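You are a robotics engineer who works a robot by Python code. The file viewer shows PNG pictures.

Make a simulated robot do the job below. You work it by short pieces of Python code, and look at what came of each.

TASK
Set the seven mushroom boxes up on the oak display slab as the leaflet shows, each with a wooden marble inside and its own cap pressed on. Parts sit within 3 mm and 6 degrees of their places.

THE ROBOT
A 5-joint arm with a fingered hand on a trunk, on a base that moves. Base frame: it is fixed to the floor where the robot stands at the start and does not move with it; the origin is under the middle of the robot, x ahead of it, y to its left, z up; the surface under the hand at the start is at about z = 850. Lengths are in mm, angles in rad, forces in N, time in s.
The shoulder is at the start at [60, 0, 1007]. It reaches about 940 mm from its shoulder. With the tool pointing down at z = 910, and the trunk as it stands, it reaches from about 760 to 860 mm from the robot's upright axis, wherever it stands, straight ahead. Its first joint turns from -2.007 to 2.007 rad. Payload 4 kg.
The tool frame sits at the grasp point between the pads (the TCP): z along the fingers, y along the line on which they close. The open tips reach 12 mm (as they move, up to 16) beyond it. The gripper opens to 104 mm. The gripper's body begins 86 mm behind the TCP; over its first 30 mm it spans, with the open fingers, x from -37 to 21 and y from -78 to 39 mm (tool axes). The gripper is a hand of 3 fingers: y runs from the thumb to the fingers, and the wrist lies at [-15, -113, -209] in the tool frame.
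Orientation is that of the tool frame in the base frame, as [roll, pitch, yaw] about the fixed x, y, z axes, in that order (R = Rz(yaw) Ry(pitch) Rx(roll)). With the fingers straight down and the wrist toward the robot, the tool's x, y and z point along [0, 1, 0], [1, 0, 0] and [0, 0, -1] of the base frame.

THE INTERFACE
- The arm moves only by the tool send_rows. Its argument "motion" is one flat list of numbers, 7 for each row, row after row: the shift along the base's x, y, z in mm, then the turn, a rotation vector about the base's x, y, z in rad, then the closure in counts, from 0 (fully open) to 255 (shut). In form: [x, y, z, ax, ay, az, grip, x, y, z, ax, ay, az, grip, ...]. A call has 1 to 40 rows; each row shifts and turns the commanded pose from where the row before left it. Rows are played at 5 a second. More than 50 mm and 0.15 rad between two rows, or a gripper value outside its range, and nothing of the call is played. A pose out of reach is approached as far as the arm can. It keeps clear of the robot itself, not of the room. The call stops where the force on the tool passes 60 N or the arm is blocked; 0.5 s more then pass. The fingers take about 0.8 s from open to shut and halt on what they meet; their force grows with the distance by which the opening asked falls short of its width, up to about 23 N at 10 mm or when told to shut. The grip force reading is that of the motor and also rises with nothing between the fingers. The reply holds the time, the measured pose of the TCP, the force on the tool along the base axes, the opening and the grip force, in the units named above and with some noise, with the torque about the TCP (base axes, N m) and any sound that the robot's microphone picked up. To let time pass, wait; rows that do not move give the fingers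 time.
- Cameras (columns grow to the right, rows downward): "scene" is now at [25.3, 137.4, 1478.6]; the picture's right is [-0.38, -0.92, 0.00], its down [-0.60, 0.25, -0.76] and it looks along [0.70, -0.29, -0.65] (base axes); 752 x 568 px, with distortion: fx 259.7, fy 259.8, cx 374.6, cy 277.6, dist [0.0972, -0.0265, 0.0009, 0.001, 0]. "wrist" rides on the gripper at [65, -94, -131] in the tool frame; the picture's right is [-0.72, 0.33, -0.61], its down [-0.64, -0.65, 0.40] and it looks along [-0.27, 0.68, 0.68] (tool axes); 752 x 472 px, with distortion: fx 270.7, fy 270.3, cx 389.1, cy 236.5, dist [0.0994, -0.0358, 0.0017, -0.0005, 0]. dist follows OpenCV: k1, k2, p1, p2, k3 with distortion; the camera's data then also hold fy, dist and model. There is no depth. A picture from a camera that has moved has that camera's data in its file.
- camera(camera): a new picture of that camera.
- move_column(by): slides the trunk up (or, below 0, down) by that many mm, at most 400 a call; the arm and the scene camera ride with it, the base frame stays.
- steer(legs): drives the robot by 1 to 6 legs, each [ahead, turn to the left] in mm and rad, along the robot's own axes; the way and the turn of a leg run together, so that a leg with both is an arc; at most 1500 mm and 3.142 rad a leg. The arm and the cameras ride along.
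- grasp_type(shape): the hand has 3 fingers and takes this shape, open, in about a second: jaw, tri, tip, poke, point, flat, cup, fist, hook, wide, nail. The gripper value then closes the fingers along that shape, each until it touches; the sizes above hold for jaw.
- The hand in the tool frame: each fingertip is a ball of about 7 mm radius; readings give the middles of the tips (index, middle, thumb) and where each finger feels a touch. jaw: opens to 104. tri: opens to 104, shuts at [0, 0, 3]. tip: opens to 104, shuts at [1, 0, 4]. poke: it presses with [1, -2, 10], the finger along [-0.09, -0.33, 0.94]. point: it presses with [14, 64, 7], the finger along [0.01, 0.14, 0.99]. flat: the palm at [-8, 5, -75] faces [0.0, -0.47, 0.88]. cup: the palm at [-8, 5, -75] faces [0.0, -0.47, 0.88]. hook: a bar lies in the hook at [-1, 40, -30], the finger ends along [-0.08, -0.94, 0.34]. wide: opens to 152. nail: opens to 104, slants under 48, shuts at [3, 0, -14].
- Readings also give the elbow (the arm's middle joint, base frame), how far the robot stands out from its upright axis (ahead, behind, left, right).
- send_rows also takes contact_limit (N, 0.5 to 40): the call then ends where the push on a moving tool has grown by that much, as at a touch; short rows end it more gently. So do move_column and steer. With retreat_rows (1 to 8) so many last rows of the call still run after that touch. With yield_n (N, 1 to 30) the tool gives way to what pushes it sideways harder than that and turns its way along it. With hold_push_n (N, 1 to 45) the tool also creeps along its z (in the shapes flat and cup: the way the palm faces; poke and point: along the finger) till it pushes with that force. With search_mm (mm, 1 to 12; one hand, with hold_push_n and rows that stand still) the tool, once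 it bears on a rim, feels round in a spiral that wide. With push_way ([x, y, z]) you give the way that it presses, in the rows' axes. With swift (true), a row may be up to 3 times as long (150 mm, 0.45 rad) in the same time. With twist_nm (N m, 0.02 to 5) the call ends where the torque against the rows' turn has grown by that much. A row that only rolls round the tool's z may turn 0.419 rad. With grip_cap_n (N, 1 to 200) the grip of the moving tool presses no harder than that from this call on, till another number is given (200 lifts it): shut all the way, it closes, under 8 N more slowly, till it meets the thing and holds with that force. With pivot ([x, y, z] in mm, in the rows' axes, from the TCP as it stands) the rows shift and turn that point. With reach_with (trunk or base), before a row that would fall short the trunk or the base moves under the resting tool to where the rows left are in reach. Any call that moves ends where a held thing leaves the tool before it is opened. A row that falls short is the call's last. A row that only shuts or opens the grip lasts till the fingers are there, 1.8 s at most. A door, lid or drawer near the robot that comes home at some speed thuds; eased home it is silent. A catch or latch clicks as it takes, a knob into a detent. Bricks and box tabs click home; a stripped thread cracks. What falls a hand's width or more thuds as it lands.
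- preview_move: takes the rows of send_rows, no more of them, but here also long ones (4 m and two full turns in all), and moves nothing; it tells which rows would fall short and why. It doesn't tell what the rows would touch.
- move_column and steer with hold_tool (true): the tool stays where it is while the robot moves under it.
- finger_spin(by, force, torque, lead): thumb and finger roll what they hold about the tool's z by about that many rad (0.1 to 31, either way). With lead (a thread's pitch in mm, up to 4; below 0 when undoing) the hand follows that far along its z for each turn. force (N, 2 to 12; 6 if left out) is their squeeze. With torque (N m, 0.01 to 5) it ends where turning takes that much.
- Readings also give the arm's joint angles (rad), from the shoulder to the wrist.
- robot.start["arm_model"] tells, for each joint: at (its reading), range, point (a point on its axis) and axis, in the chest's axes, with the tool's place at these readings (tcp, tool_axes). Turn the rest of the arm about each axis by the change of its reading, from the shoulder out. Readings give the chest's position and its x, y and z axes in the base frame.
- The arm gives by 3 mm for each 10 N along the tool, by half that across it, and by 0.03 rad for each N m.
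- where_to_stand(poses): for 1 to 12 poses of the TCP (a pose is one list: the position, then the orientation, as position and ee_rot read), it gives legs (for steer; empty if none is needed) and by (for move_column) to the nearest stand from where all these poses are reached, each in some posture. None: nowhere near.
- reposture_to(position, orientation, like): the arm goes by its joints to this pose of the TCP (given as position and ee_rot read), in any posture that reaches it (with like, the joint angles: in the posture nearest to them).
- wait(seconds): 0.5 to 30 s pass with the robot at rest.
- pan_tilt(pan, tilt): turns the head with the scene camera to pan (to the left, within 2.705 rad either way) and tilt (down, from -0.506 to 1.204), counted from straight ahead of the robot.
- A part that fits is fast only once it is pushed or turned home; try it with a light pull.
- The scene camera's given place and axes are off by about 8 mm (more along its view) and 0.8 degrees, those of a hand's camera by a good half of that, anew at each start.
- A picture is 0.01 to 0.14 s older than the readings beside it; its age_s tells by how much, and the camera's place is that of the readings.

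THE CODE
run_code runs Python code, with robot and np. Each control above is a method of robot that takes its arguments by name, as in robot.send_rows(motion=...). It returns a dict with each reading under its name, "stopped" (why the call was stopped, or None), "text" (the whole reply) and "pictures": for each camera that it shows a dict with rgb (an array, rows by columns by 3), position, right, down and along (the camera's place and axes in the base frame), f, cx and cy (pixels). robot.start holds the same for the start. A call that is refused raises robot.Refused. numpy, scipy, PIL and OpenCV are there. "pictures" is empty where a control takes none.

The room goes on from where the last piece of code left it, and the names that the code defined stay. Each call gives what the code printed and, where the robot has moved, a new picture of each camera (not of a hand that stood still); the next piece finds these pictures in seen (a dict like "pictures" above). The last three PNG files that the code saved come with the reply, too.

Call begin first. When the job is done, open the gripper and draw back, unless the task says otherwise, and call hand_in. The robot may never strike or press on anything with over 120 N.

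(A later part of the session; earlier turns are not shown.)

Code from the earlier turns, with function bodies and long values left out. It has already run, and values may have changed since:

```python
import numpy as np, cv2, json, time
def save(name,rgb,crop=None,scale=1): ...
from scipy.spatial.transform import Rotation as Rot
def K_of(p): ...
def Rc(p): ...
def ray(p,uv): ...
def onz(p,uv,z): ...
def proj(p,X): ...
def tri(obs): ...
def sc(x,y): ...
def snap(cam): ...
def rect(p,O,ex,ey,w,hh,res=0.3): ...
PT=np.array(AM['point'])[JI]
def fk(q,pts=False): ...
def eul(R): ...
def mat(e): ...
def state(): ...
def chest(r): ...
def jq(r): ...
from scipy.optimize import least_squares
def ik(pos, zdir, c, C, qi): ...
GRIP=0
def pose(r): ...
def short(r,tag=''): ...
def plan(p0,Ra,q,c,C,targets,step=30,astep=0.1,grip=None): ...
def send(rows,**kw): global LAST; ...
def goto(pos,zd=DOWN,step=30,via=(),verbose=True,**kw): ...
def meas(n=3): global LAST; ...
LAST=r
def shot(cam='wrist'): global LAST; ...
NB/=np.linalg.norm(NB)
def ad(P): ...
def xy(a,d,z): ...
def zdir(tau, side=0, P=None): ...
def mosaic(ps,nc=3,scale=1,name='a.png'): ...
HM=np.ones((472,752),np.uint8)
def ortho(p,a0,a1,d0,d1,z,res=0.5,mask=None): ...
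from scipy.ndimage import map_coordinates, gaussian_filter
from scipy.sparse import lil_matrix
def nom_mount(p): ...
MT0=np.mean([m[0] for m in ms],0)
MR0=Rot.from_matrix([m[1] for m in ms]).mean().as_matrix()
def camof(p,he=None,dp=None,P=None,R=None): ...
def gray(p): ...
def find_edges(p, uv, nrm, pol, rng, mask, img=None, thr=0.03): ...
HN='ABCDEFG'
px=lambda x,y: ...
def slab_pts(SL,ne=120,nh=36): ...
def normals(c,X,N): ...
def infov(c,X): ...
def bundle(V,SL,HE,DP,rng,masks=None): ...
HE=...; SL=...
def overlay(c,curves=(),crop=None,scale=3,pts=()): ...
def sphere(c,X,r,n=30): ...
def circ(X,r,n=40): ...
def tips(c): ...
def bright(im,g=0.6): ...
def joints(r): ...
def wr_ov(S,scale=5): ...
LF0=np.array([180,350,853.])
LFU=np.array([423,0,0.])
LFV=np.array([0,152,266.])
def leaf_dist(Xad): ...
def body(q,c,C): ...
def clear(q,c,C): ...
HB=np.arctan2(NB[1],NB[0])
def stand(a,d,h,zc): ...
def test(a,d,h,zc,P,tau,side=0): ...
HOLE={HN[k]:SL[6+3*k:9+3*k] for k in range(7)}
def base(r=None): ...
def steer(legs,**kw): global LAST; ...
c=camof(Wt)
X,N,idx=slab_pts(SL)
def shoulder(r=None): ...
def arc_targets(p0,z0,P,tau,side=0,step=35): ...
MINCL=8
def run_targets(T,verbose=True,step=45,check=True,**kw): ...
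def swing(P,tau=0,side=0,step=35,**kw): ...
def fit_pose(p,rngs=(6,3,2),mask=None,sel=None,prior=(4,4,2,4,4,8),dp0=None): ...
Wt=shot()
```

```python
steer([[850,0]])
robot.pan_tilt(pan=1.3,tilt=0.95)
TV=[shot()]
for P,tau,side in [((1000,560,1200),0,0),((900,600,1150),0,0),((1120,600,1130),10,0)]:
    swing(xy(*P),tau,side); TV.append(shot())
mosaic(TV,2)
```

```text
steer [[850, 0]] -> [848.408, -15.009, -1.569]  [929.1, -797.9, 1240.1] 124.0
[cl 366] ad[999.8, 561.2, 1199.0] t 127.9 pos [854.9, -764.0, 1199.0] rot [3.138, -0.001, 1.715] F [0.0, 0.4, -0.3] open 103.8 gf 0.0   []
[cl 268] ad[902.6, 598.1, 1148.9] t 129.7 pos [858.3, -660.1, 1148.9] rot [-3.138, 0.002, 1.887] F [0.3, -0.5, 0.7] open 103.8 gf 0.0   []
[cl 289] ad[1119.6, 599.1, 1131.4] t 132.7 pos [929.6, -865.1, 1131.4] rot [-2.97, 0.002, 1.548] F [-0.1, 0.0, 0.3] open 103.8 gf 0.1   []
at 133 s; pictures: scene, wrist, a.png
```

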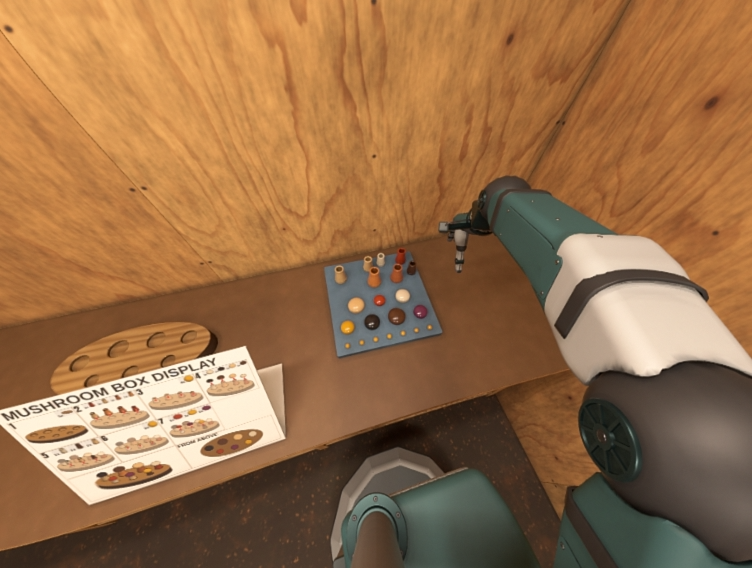

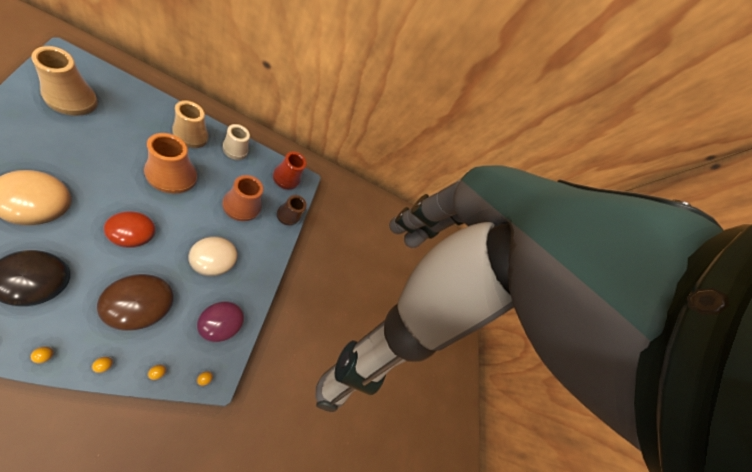

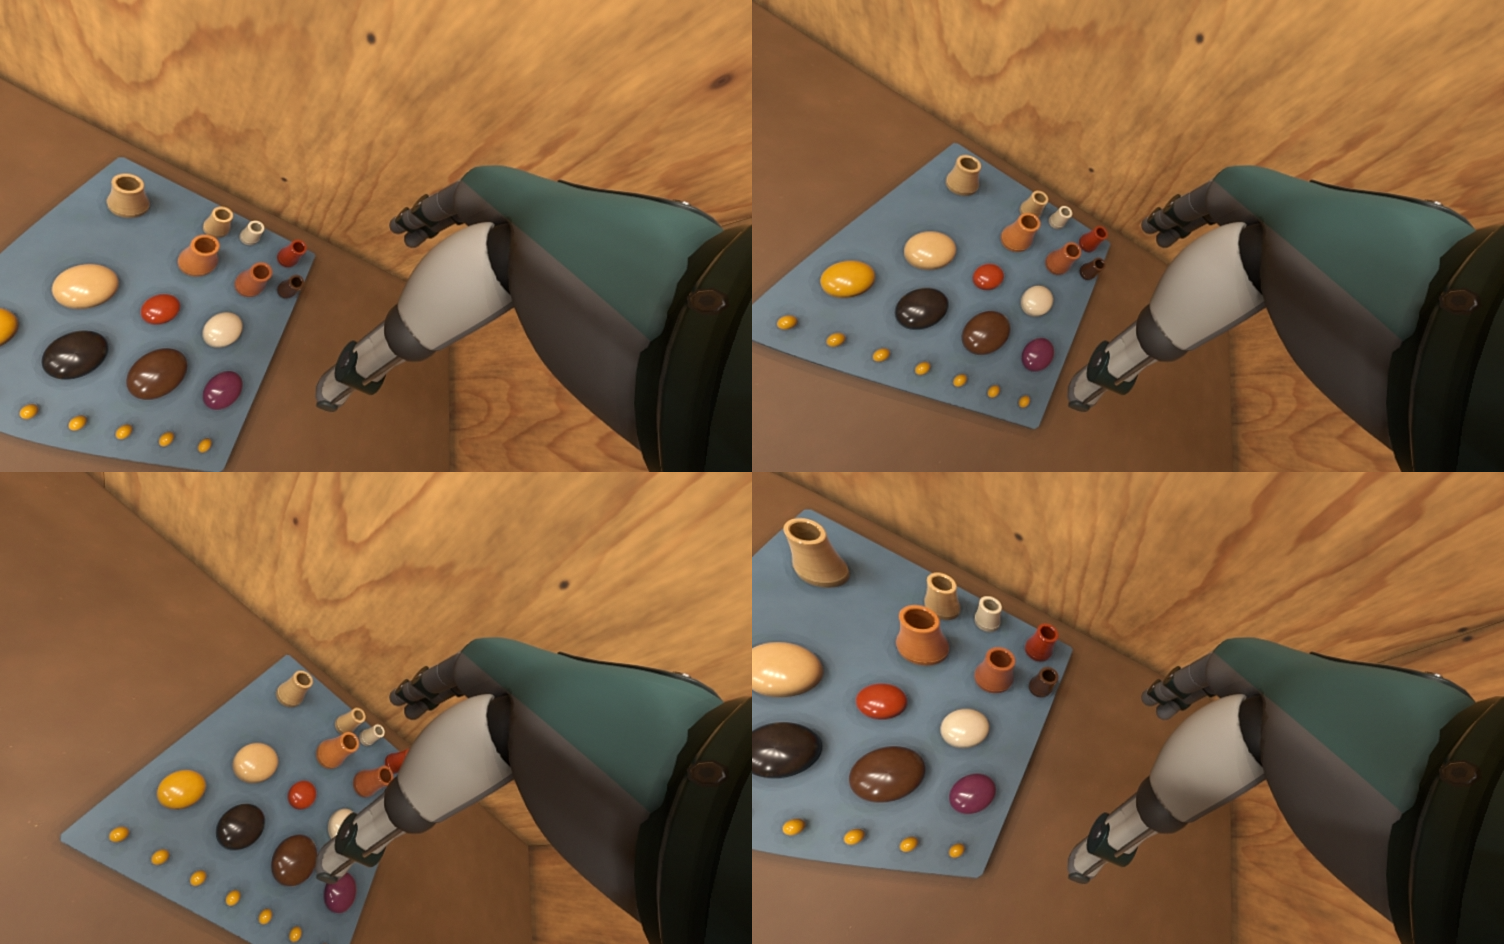

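```python
T_=[camof(p) for p in TV]
def o4(*uv):
    offs=[(0,0),(752,0),(0,472),(752,472)]
    return [(T_[i],(u[0]-offs[i][0],u[1]-offs[i][1])) for i,u in enumerate(uv) if u is not None]
RO={'sA':o4((127,183),(967,162),(303,680),(805,531)),
'sF':o4((221,215),(1039,198),(357,716),(941,583)),
'sE':o4((255,228),(1064,212),(377,731),(990,605)),
'sD':o4((298,246),(1100,232),None,(1047,633)),
'sB':o4((204,246),(1028,221),(348,742),(919,618)),
'sC':o4((261,272),(1072,250),(384,775),(1000,659)),
'sG':o4((297,282),(1099,264),None,(1049,677)),
'cC':o4((85,285),(930,249),(255,762),None),
'cE':o4((160,309),(988,276),(302,794),(881,701)),
'cD':o4((222,329),(1037,300),None,(965,728)),
'cG':o4(None,(847,279),(181,789),None),
'cA':o4((74,355),(921,308),(240,826),None),
'cB':o4((157,373),(986,332),(294,860),(887,773)),
'cF':o4((222,390),(1038,354),(340,894),(972,793)),
'm0':o4(None,(786,322),(118,834),None),
'm1':o4(None,(835,340),(159,857),None),
'm2':o4((28,411),(881,355),(197,878),None),
'm3':o4((77,423),(922,368),(232,898),(793,827)),
'm4':o4((123,432),(959,381),(265,916),(853,837)),
'm5':o4((165,439),(993,391),(295,934),(908,844)),
'm6':o4((204,445),(1024,401),None,(957,850)),
'tBL':o4((121,157),(955,143),(288,655),(806,509)),
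'tFR':o4((222,471),(1038,429),None,(981,877)),
'tBR':o4((316,256),(1111,243),None,(1074,648))}
RP={}
for k,o in RO.items():
    X,e=tri(o); RP[k]=ad(X); print(k,RP[k].round(1),np.abs(e).max())
```

```text
sA [829.2 780.6 930.6] 2.4
sF [937.  799.2 922.5] 1.3
sE [987.6 809.6 911.7] 1.0
sD [1064.3  807.7  918.6] 0.6
sB [941.6 735.7 937.5] 1.2
sC [1024.5  730.5  932.9] 0.7
sG [1087.5  745.2  912.1] 0.8
cC [856.5 657.6 876.5] 1.0
cE [937.5 654.6 877.4] 0.9
cD [1019.4  651.3  873.3] 0.3
cG [814.1 585.2 885.6] 0.6
cA [892.3 584.  876.6] 1.3
cB [974.9 582.1 877.7] 1.5
cF [1055.4  576.3  880.2] 2.4
m0 [801.9 528.4 885.1] 0.8
m1 [844.9 526.4 881.2] 0.7
m2 [888.3 525.7 875.6] 1.6
m3 [932.3 523.8 876.1] 1.2
m4 [976.1 521.6 877.1] 1.5
m5 [1019.6  520.   877.8] 1.1
m6 [1064.8  518.4  871.4] 0.6
tBL [781.9 847.6 871.8] 1.3
tFR [1099.7  494.   867.2] 1.4
tBR [1114.7  832.8  873.4] 0.8
at 133 s; pictures: none, as the robot has not moved
```

```python
def grip(g,n=1,**kw):
    global GRIP
    GRIP=g; r=send([[0,0,0,0,0,0,g]]*n,**kw); return r
grip(255); short(LAST); print(LAST['fingertips'])
def lowest():
    c,C=chest(LAST); S,r,nm=body(jq(LAST),c,C); z=S[:,2]-r; i=z.argmin(); return z[i].round(),nm[i]
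SV=[]
swing(xy(1200,620,1050),0,0); 
swing(xy(1200,640,990),-25,10); SV.append(shot()); print(lowest(),ad(SV[-1]['position']))
mosaic(SV,1,2)
```

```text
t 137.3 pos [929.7, -865.0, 1131.3] rot [-2.97, 0.002, 1.548] F [-0.13, 0.02, 0.09] open 0.1 gf 21.0   []
[[5.7, 2.7, 3.9], [-10.6, 3.1, 4.1], [0.8, -6.9, 2.9]]
[cl 449] ad[1199.7, 621.3, 1048.9] t 139.0 pos [976.5, -933.7, 1048.9] rot [3.14, 0.001, 1.445] F [-0.3, 0.3, 0.1] open 0.1 gf 23.3   []
[cl 459] ad[1201.0, 639.6, 991.7] t 140.8 pos [994.2, -929.0, 991.7] rot [2.75, -0.243, 1.298] F [0.0, -1.3, -0.3] open 0.1 gf 23.1   []
(np.float64(955.0), 'fing') [1087.95  549.85 1090.4 ]
at 141 s; pictures: scene, wrist, a.png
```

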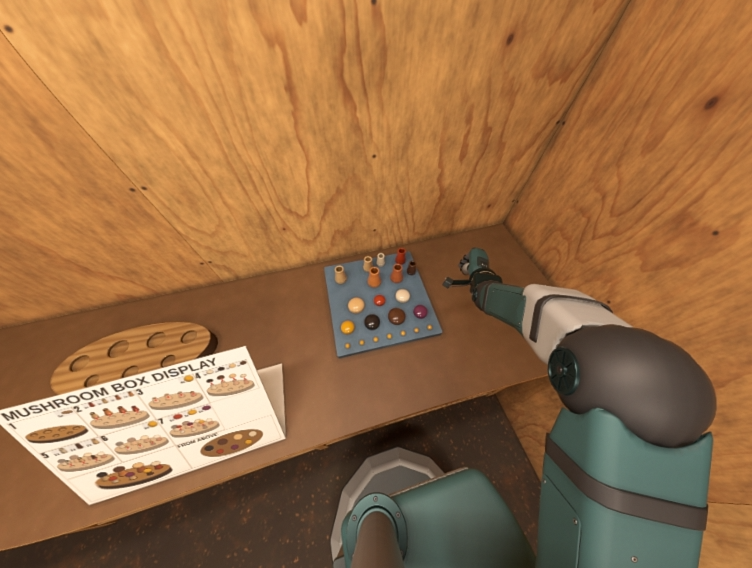

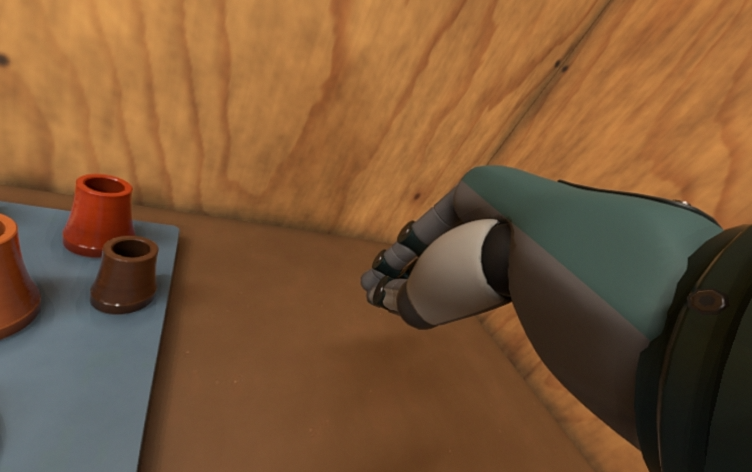

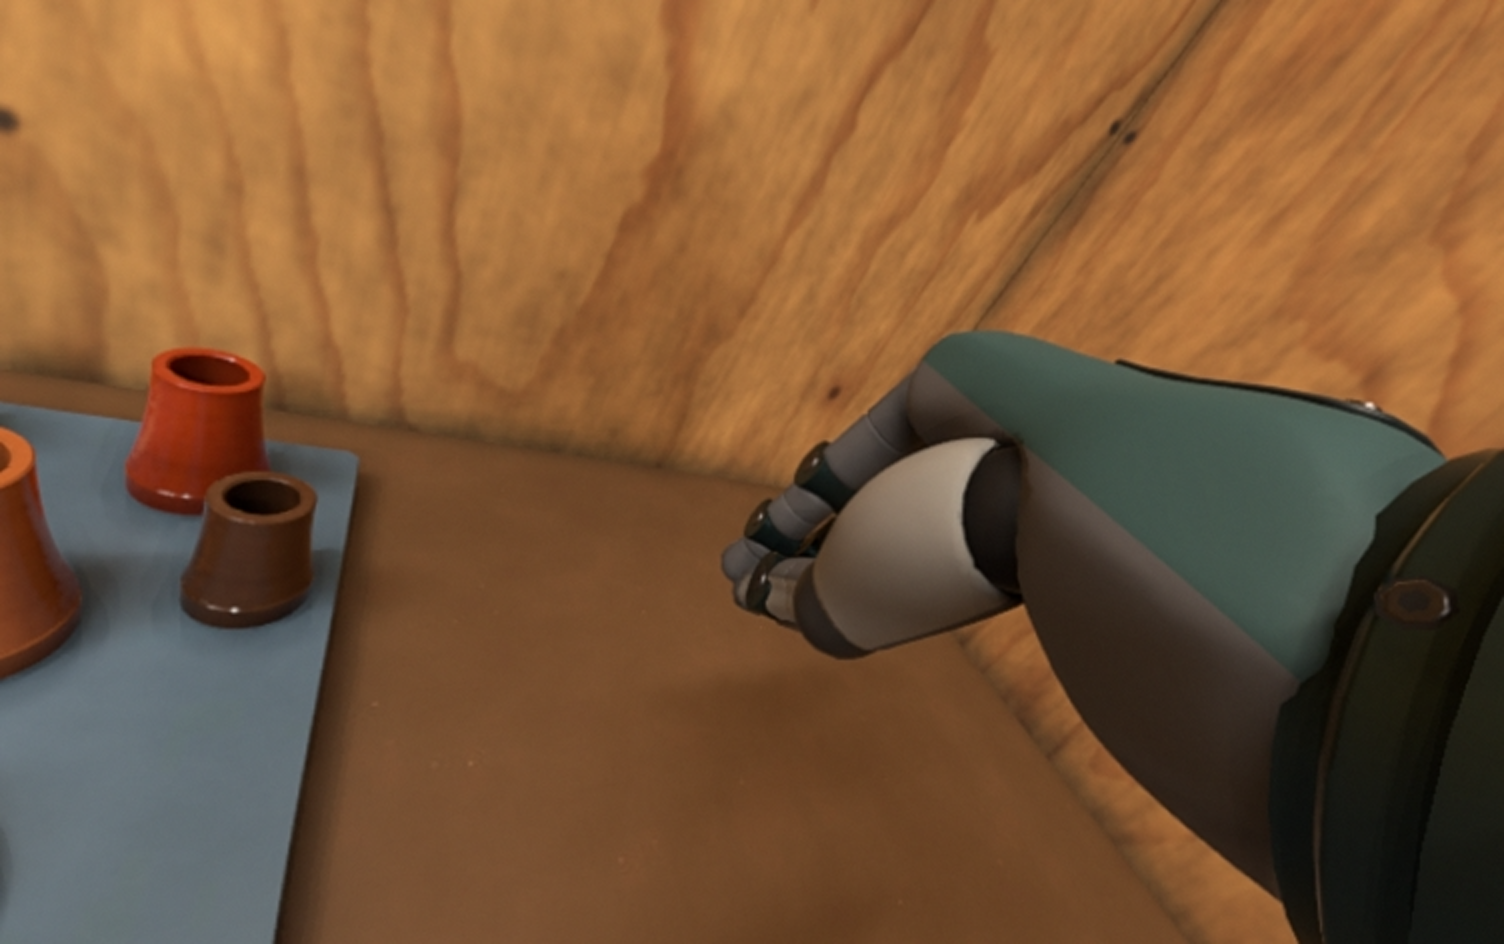

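```python
swing(xy(1100,560,1030),-20,0)
swing(xy(980,540,990),-30,0); SV.append(shot()); print(lowest(),ad(SV[-1]['position']),jq(LAST))
swing(xy(980,540,940),-42,-10); SV.append(shot()); print(lowest(),ad(SV[-1]['position']),jq(LAST))
mosaic(SV[1:],1,2)
```

```text
[cl 367] ad[1098.3, 561.4, 1030.9] t 142.8 pos [887.0, -857.1, 1030.9] rot [2.793, -0.018, 1.54] F [-0.8, 0.4, 0.1] open 0.1 gf 23.4   []
[cl 273] ad[977.1, 540.9, 990.8] t 144.7 pos [828.3, -749.1, 990.8] rot [2.618, -0.023, 1.733] F [0.3, -0.6, 0.3] open 0.1 gf 23.0   []
(np.float64(944.0), 'fing') [ 891.34  405.99 1059.9 ] [-1.41  0.66  2.25 -0.95  0.03]
[cl 267] ad[981.3, 538.3, 938.3] t 146.6 pos [827.2, -754.0, 938.3] rot [2.419, 0.201, 1.791] F [0.3, 0.6, 0.2] open 0.1 gf 23.0   []
(np.float64(885.0), 'fing') [894.1  388.77 962.  ] [-1.42  0.94  2.21 -1.38 -0.2 ]
at 147 s; pictures: scene, wrist, a.png
```

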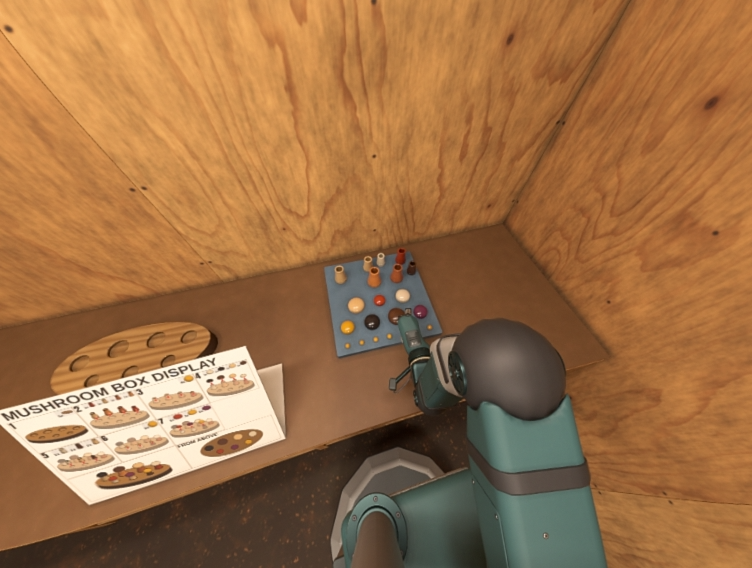

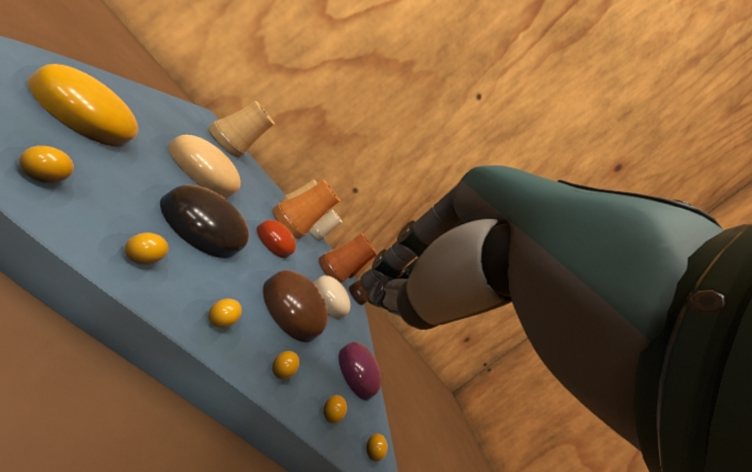

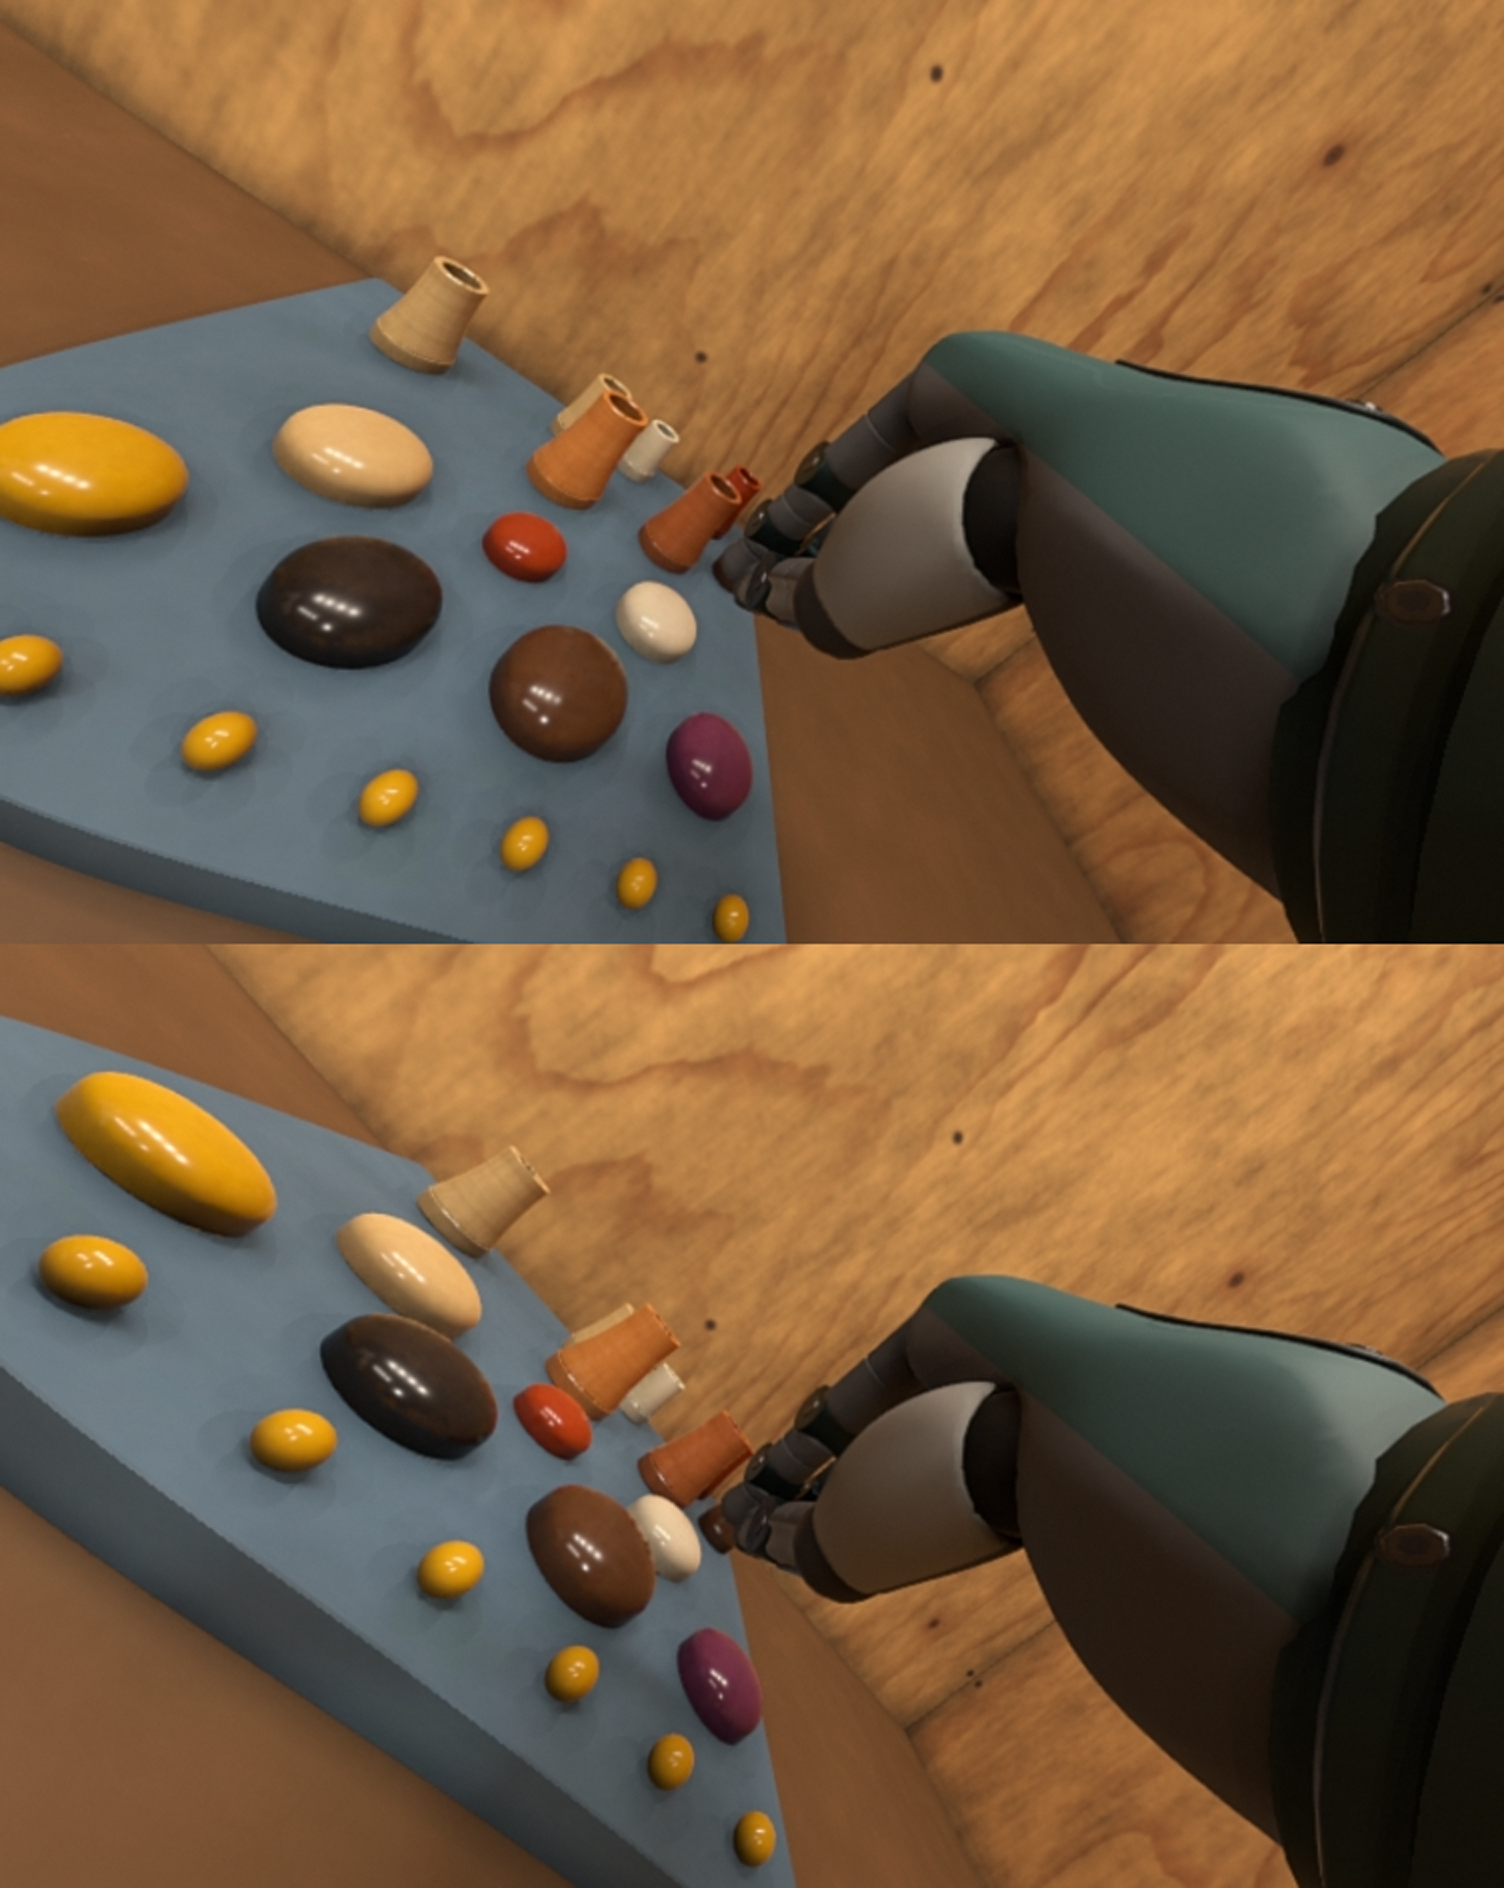

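```python
swing(xy(980,540,1050),-20,0)
def vview(c,X,half=45,res=0.2,grid=10):
    X=np.array(X,float);f=X-c['position'];D=np.linalg.norm(f);f/=D;r=np.cross(f,[0,0,1.]);r/=np.linalg.norm(r);dn=np.cross(f,r)
    t=np.arange(-half,half,res);Y=X+t[None,:,None]*r+t[:,None,None]*dn
    uv=proj(c,Y.reshape(-1,3)).reshape(len(t),len(t),2).astype(np.float32)
    im=cv2.remap(c['rgb'],uv[...,0],uv[...,1],cv2.INTER_CUBIC)
    def pj(Z):
        Z=np.array(Z,float).reshape(-1,3)-c['position'];k=D/(Z@f);return np.c_[(Z@r*k+half)/res,(Z@dn*k+half)/res]
    return im,pj,np.degrees(np.arcsin(-f[2]))
def vshow(c,X,curves=(),half=45,res=0.2,label='',g=0.7):
    im,pj,el=vview(c,X,half,res); im=bright(im,g).copy()
    cols=[(0,255,0),(0,255,255),(255,0,255),(255,255,0),(255,0,0),(0,128,255),(255,255,255)]
    for k,Z in enumerate(curves):
        for u in pj(Z): cv2.circle(im,(int(round(u[0])),int(round(u[1]))),1,cols[k%7],-1)
    cv2.putText(im,f'{label} el{el:.0f}',(4,16),0,0.55,(255,255,255),1); return im
c=camof(SV[2]); L=[]
for k in ['cG','cC','cA','cE','cB','cF','m2','sA','sB']:
    X=xy(*RP[k]); X[2]=878 if k[0]!='s' else 900
    L.append(vshow(c,X,[[X*[1,1,0]+[0,0,z] for z in range(860,940,5)]],label=k))
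mosaic(L,3)
```

```text
[cl 270] ad[980.3, 537.5, 1050.1] t 148.8 pos [826.1, -753.3, 1050.1] rot [2.786, -0.009, 1.735] F [0.7, 0.7, -0.3] open 0.1 gf 22.6   []
at 149 s; pictures: scene, wrist, a.png
```

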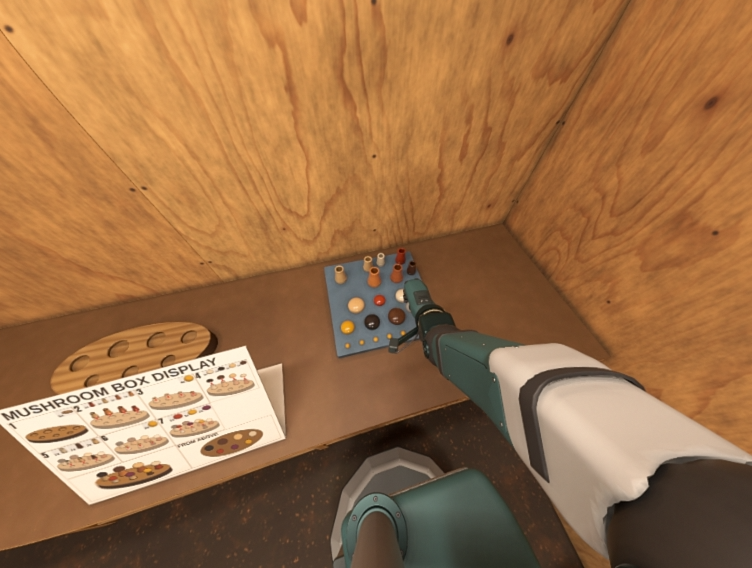

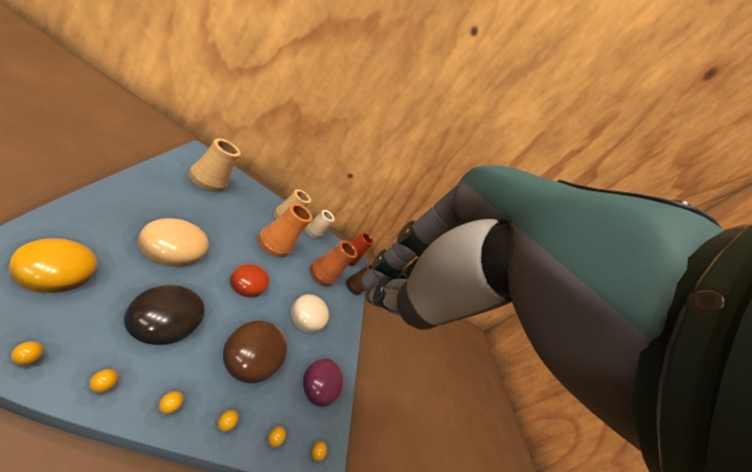

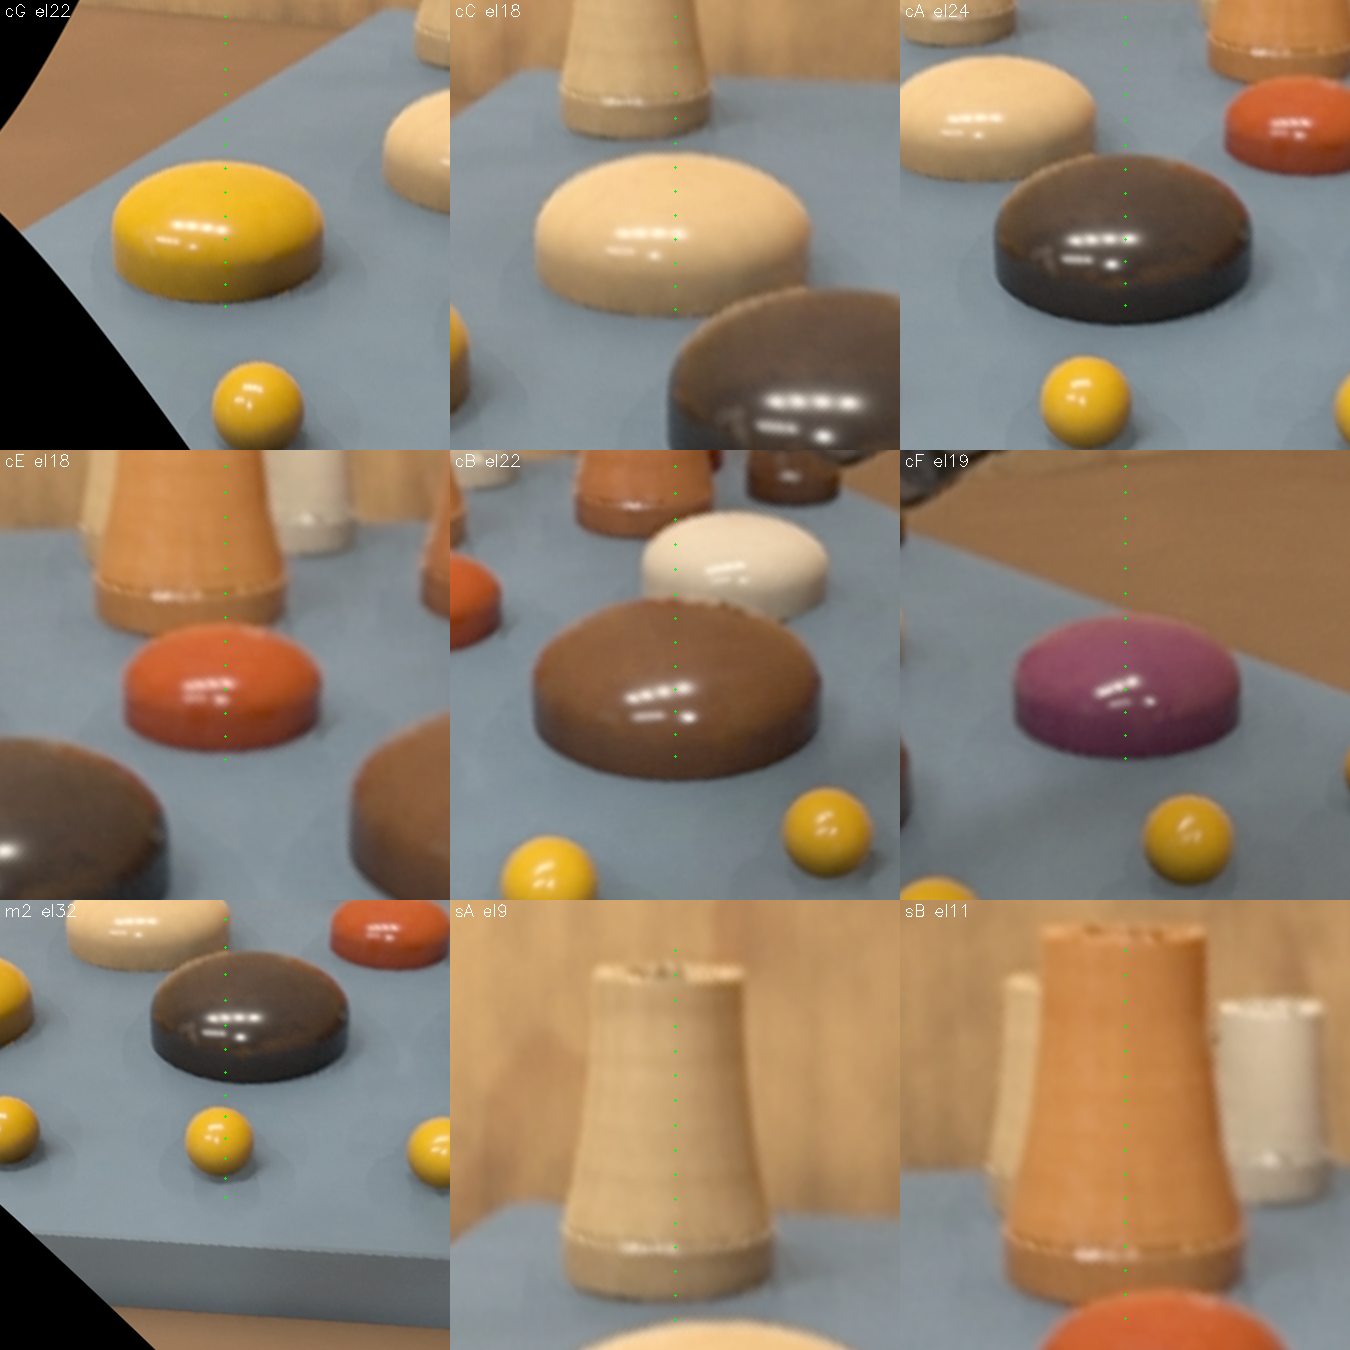

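```python
SV.append(shot())
CLPOLY=np.array([(752,218),(690,195),(560,172),(500,160),(470,163),(455,180),(420,208),(395,225),(372,252),(356,275),(365,305),(400,320),(420,335),(508,310),(535,368),(590,425),(635,455),(640,472),(752,472)])
HMC=np.ones((472,752),np.uint8); cv2.fillPoly(HMC,[CLPOLY.astype(np.int32)],0)
def profile(k,sh):
    if k[0]=='m':
        t=np.linspace(-np.pi/2,np.pi/2,41); return sh[0]*np.cos(t),sh[0]*(1+np.sin(t))
    if k[0]=='c':
        R,hr,hd=sh; t=np.linspace(0,np.pi/2,30)
        return np.r_[np.full(6,R),R*np.cos(t)],np.r_[np.linspace(0,hr,6),hr+hd*np.sin(t)]
    Rf,H,Rt,pw=sh[:4]; s_=np.linspace(0,1,40)
    return np.r_[np.full(5,Rf),Rt+(Rf-Rt)*(1-s_)**pw],np.r_[np.linspace(0,8,5),8+(H-8)*s_]
def sdist(o,d,B,ax,prof):
    # signed distance (approx, normal to the ray) of rays to a solid of revolution with base centre B and axis ax
    r,z=prof; oz=(o-B)@ax; dz=d@ax; oh=(o-B)-oz*ax; dh=d-dz[:,None]*ax
    dz=np.where(np.abs(dz)<1e-3,-1e-3,dz)
    t=(z[None]-oz)/dz[:,None]; Pq=oh[None,None]+t[...,None]*dh[:,None]; rho=np.linalg.norm(Pq,axis=2)+1e-9
    u=Pq/rho[...,None]; cs=(u*d[:,None]).sum(2)
    sc_=np.abs(dz)[:,None]/np.sqrt(cs**2+dz[:,None]**2)
    return ((rho-r[None])*sc_).min(1)
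def contour(c,B,ax,prof,n=60):
    r,z=prof; u=np.cross(ax,[1,0.1,0]);u/=np.linalg.norm(u);v=np.cross(ax,u);t=np.linspace(0,2*np.pi,48,endpoint=False)
    ring=np.cos(t)[:,None]*u+np.sin(t)[:,None]*v
    X=B+z[:,None,None]*ax+r[:,None,None]*ring[None]
    if not infov(c,X.reshape(-1,3)).all(): return None
    uv=proj(c,X.reshape(-1,3)).reshape(len(z),-1,2); lo=uv.reshape(-1,2).min(0)-3; sz=uv.reshape(-1,2).max(0)+3-lo; S=8
    if sz.max()>400: return None
    m=np.zeros((int(sz[1]*S),int(sz[0]*S)),np.uint8)
    for i in range(len(z)-1): cv2.fillConvexPoly(m,cv2.convexHull(np.round((uv[i:i+2].reshape(-1,2)-lo)*S).astype(np.int32)),1)
    ct=max(cv2.findContours(m,cv2.RETR_EXTERNAL,cv2.CHAIN_APPROX_NONE)[0],key=len)[:,0].astype(float)
    from scipy.ndimage import gaussian_filter1d
    cs=gaussian_filter1d(ct,6,axis=0,mode='wrap'); tg=np.roll(cs,-2,0)-np.roll(cs,2,0); tg/=np.linalg.norm(tg,axis=1)[:,None]
    i=np.arange(0,len(ct),max(8,len(ct)//n)); P=cs[i]/S+lo; N=np.c_[-tg[i,1],tg[i,0]]
    if ((P-P.mean(0))*N).sum()<0: N=-N
    return P,N
def color_edges(p,uv,nrm,rng,mask,thr=14):
    from scipy.ndimage import gaussian_filter1d
    im=p['rgb'].astype(float); ts=np.arange(-rng-1,rng+1.01,0.25); S=uv[:,None,:]+ts[None,:,None]*nrm[:,None,:]; tg=np.c_[-nrm[:,1],nrm[:,0]]
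    v=np.stack([sum(map_coordinates(im[...,ch],[S[...,1]+k*tg[:,1:2],S[...,0]+k*tg[:,0:1]],order=1,mode='nearest') for k in(-0.6,0,0.6))/3 for ch in range(3)],-1)
    m=map_coordinates(mask,[S[...,1],S[...,0]],order=0,cval=0).min(1)>0
    d=gaussian_filter1d(np.linalg.norm(v[:,4:]-v[:,:-4],axis=2),1.5,axis=1); tt=ts[2:-2]
    i=d.argmax(1); ok=m&(i>0)&(i<len(tt)-1)&(d.max(1)>thr)
    i=np.clip(i,1,len(tt)-2); k=np.arange(len(i)); a,b,c=d[k,i-1],d[k,i],d[k,i+1]
    off=tt[i]+0.25*0.5*(a-c)/np.minimum(a-2*b+c,-1e-9)
    return uv+off[:,None]*nrm,ok
def nrays(p,uv):
    n=cv2.undistortPointsIter(np.array(uv,float).reshape(-1,1,2),K_of(p),np.array(p['dist']),None,None,(3,100,1e-9)).reshape(-1,2)
    d=np.c_[n,np.ones(len(n))]; return d/np.linalg.norm(d,axis=1)[:,None]
UP=np.array([0,0,1.])
rob=lambda r: np.sign(r)*np.sqrt(np.log1p(r*r))
ZT=868.
SH={'sA':[21.2,64,15,2],'sB':[24.1,70,16.5,2],'sC':[22.8,66,15.5,2],'sD':[19.3,52,14,2],'sE':[15.2,44,12,2],'sF':[18.3,54,13,2],'sG':[16.4,44,12,2],
'cA':[25.5,7,11],'cB':[29,7,13],'cC':[27.5,7,11],'cD':[23.5,7,10],'cE':[20,7,8],'cF':[22.5,7,9],'cG':[21,7,8],'m':[7.]}
SH={k:np.array(v,float) for k,v in SH.items()}
shp=lambda k: SH['m'] if k[0]=='m' else SH[k]
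KEYS=[k for k in RP if k[0]!='t']
PP={k:RP[k][:2].copy() for k in KEYS}
def obs_part(c,k,B,ax,rng,mask,others=(),n=60):
    ct=contour(c,B,ax,profile(k,shp(k)),n)
    if ct is None: return None
    e,ok=color_edges(c,ct[0],ct[1],rng,mask)
    if ok.sum()<5: return None
    d=nrays(c,e[ok]); dw=d@Rc(c).T; keep=np.ones(len(d),bool)
    for k2,B2 in others:
        if k2!=k and np.linalg.norm((B2-c['position'])[:2])<np.linalg.norm((B-c['position'])[:2]): keep&=sdist(c['position'],dw,B2,UP,profile(k2,shp(k2)))>rng*1.0
    if keep.sum()<5: return None
    return d[keep],e[ok][keep]
TW=TV+SV; TMASK=[HM]*4+[HMC]*4; TDP=np.zeros((8,6)); ZM=ZT
def tray_bundle(rng):
    global ZT,ZM,TDP
    obs=[]; oth=[(k,xy(*PP[k],ZT)) for k in KEYS]
    for i,p in enumerate(TW):
        c=camof(p,None,TDP[i])
        for k in KEYS:
            o=obs_part(c,k,xy(*PP[k],ZM if k[0]=='m' else ZT),UP,rng,TMASK[i],oth,36)
            if o is not None: obs.append((i,k,o[0]))
    sk=list(SH); x0=np.r_[ZT,ZM,TDP.ravel(),np.concatenate([PP[k] for k in KEYS]),np.concatenate([SH[k] for k in sk])]
    ip={k:50+2*j for j,k in enumerate(KEYS)}; off=50+2*len(KEYS); isx={}
    for k in sk: isx[k]=slice(off,off+len(SH[k])); off+=len(SH[k])
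    nr=sum(len(o[2]) for o in obs); sp=lil_matrix((nr+len(x0),len(x0)),dtype=int); j=0
    for i,k,d in obs:
        s_=slice(j,j+len(d)); sp[s_,0:2]=1; sp[s_,2+6*i:8+6*i]=1; sp[s_,ip[k]:ip[k]+2]=1; sp[s_,isx['m' if k[0]=='m' else k]]=1; j+=len(d)
    for j in range(len(x0)): sp[nr+j,j]=1
    sig=np.full(len(x0),5.); sig[2:50]=np.tile([1,1,.7,2,2,2],8); xp=x0.copy(); xp[2:50]=0
    for k in sk:
        if k[0]=='s': sig[isx[k].start+3]=0.3
    def f(x):
        cs=[camof(p,None,x[2+6*i:8+6*i]) for i,p in enumerate(TW)]; Rs=[Rc(c) for c in cs]; res=[]
        for i,k,d in obs:
            B=xy(*x[ip[k]:ip[k]+2],x[1] if k[0]=='m' else x[0]); o=cs[i]['position']
            res.append(rob(sdist(o,d@Rs[i].T,B,UP,profile(k,x[isx['m' if k[0]=='m' else k]]))*270/np.linalg.norm(B-o)/0.5))
        return np.r_[np.concatenate(res),(x-xp)/sig]
    o=least_squares(f,x0,jac_sparsity=sp,max_nfev=15,x_scale='jac'); x=o.x
    ZT,ZM=x[:2];TDP=x[2:50].reshape(8,6)
    for k in KEYS: PP[k]=x[ip[k]:ip[k]+2]
    for k in sk: SH[k]=x[isx[k]]
    print(nr,np.sqrt(np.mean(o.fun[:nr]**2)),ZT,ZM)
t0=time.time()
for rng in (5,3,2): tray_bundle(rng)
print(time.time()-t0)
for k in KEYS: print(k,PP[k],shp(k))
print(TDP)
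```

```text
4335 0.5765870219351682 869.9542355521702 869.4204282242381
4517 0.5185545621522716 870.1104131862942 869.5364696535871
4496 0.4746449563331605 870.0095590887781 869.4847638555128
37.26193571090698
sA [828.49 780.79] [21.13 60.87  9.95  0.72]
sF [936.91 801.31] [18.48 51.43 13.9   1.73]
sE [987.16 810.32] [14.79 45.1  12.04  2.27]
sD [1063.24  801.63] [19.36 56.53 10.09  0.75]
sB [941.87 735.83] [24.11 68.35 11.81  0.91]
sC [1024.13  729.51] [22.53 64.38 11.58  0.92]
sG [1084.54  742.13] [16.64 48.3   8.88  0.9 ]
cC [856.75 657.39] [27.02  8.2  13.72]
cE [937.42 654.84] [19.66  6.47 11.88]
cD [1019.4   650.21] [23.85  8.43 11.72]
cG [812.23 588.3 ] [20.94  8.56 10.21]
cA [892.49 584.82] [25.68  6.98 14.06]
cB [975.45 582.56] [28.75  6.77 15.28]
cF [1056.44  577.43] [22.93  5.91 13.59]
m0 [799.68 529.38] [6.51]
m1 [843.63 527.54] [6.51]
m2 [887.63 525.4 ] [6.51]
m3 [931.64 523.34] [6.51]
m4 [975.67 521.35] [6.51]
m5 [1019.77  519.37] [6.51]
m6 [1063.8   517.41] [6.51]
[[-0.98  0.14 -0.13 -0.55  1.3   1.01]
 [ 0.44  0.14 -0.45 -0.53 -0.04 -0.15]
 [-0.54  1.42  0.04  0.14  1.22  1.06]
 [-0.78 -0.81  0.9   0.77  1.4   1.34]
 [ 0.5  -0.33 -0.41 -0.84  0.11 -0.2 ]
 [ 0.74 -0.35 -0.66  1.66 -0.66 -0.05]
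 [ 1.34 -0.14  0.55 -0.62  0.35 -0.68]
 [-0.75 -0.13  0.16 -0.2   1.65 -2.08]]
at 149 s; pictures: scene, wrist
```

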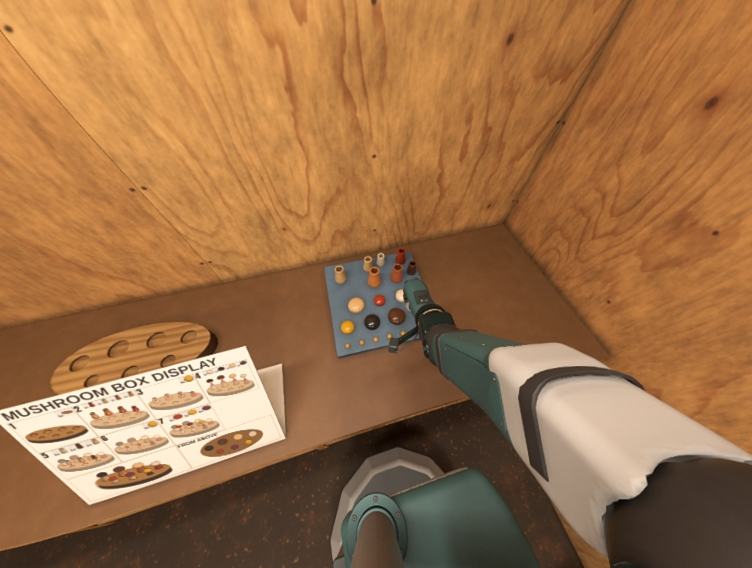

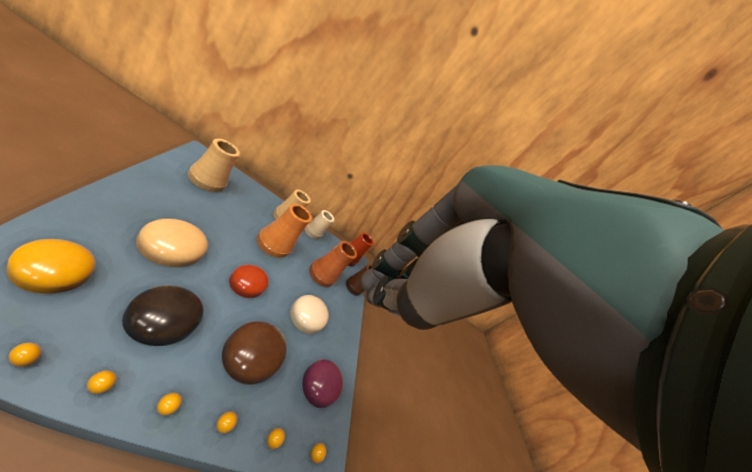

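```python
for k,v in {'sA':[21.13,61,15.2,1.8,11],'sB':[24.1,68,16.8,1.8,12.5],'sC':[22.6,64,16,1.8,11.8],'sD':[19.3,55,14.3,1.8,10.3],'sE':[15.1,44,12.2,1.8,8.5],'sF':[18.4,52,13.8,1.8,9.8],'sG':[16.5,47,12.8,1.8,9]}.items(): SH[k]=np.array(v,float)
def ring(B,ax,r,n=36):
    u=np.cross(ax,[1,0.1,0]);u/=np.linalg.norm(u);v=np.cross(ax,u);t=np.linspace(0,2*np.pi,n,endpoint=False)
    N=np.cos(t)[:,None]*u+np.sin(t)[:,None]*v; return B+r*N,N
def obs_bore(c,k,B,ax,rng,mask,n=36):
    sh=SH[k];Tp=B+ax*sh[1];X,N=ring(Tp,ax,sh[4],n)
    d=Tp-c['position']
    if not infov(c,X).all() or -(d@ax)/np.linalg.norm(d)<0.45: return None
    uv,nn=normals(c,X,N); e,ok=find_edges(c,uv,nn,1,rng,mask,thr=0.05)
    if ok.sum()<8: return None
    return nrays(c,e[ok]),e[ok]
def bore_res(o,d,B,ax,sh):
    Tp=B+ax*sh[1]; t=((Tp-o)@ax)/(d@ax); P=o+t[:,None]*d-Tp; rho=np.linalg.norm(P,axis=1); cs=((P/rho[:,None])*d).sum(1); dz=d@ax
    return (rho-sh[4])*np.abs(dz)/np.sqrt(cs**2+dz**2)
def fit_stem(k,cams,masks,rngs=(2.5,1.5,1.2)):
    for rng in rngs:
        oth=[(k2,xy(*PP[k2],ZT)) for k2 in KEYS]; B=xy(*PP[k],ZT); O=[]
        for c,m in zip(cams,masks):
            a=obs_part(c,k,B,UP,rng,m,oth,70); b=obs_bore(c,k,B,UP,rng,m)
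            if a is not None: O.append((c['position'],a[0]@Rc(c).T,0))
            if b is not None: O.append((c['position'],b[0]@Rc(c).T,1))
        def f(x):
            B=xy(x[0],x[1],ZT); return np.r_[np.concatenate([rob((bore_res(o,d,B,UP,x[2:]) if t else sdist(o,d,B,UP,profile(k,x[2:])))*270/np.linalg.norm(B-o)/.5) for o,d,t in O]),(x[5]-1.8)/.2]
        o=least_squares(f,np.r_[PP[k],SH[k]]); PP[k]=o.x[:2];SH[k]=o.x[2:]
    print(k,PP[k],SH[k],len(o.fun),np.sqrt(np.mean(o.fun**2)).round(2))
TC=[camof(p,None,TDP[i]) for i,p in enumerate(TW)]
for k in HN: fit_stem('s'+k,TC,TMASK)
def wire(k,B,ax=UP):
    sh=shp(k)
    if k[0]=='s': return np.vstack([ring(B,ax,sh[0])[0],ring(B+ax*sh[1],ax,sh[2])[0],ring(B+ax*sh[1],ax,sh[4])[0]])
    if k[0]=='c': return np.vstack([ring(B,ax,sh[0])[0],B+ax*(sh[1]+sh[2])])
    return ring(B+ax*sh[0],ax,sh[0],20)[0]
L=[]
for k,i in [('sA',5),('sB',5),('sC',5),('sD',4),('sG',4),('sE',3),('sF',3),('cA',6),('cG',6)]:
    B=xy(*PP[k],ZT); L.append(vshow(TC[i],B+[0,0,25],[wire(k,B)],label=k))
mosaic(L,3)
```

```text
sA [828.59 780.67] [21.41 60.24 14.96  1.89 10.37] 618 0.44
sB [941.91 735.92] [24.26 68.14 16.17  1.93 11.61] 610 0.43
sC [1024.19  729.71] [22.66 64.32 11.47  0.99 10.99] 592 0.45
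sD [1063.33  801.74] [19.47 56.55 10.08  0.87  9.56] 512 0.48
sE [987.58 809.7 ] [14.98 44.54 12.6   1.93  7.81] 510 0.5
sF [936.88 801.  ] [18.47 52.39 13.98  1.81  9.03] 509 0.4
sG [1084.66  742.24] [16.76 48.21  8.95  1.39  8.46] 441 0.4
at 149 s; pictures: a.png
```

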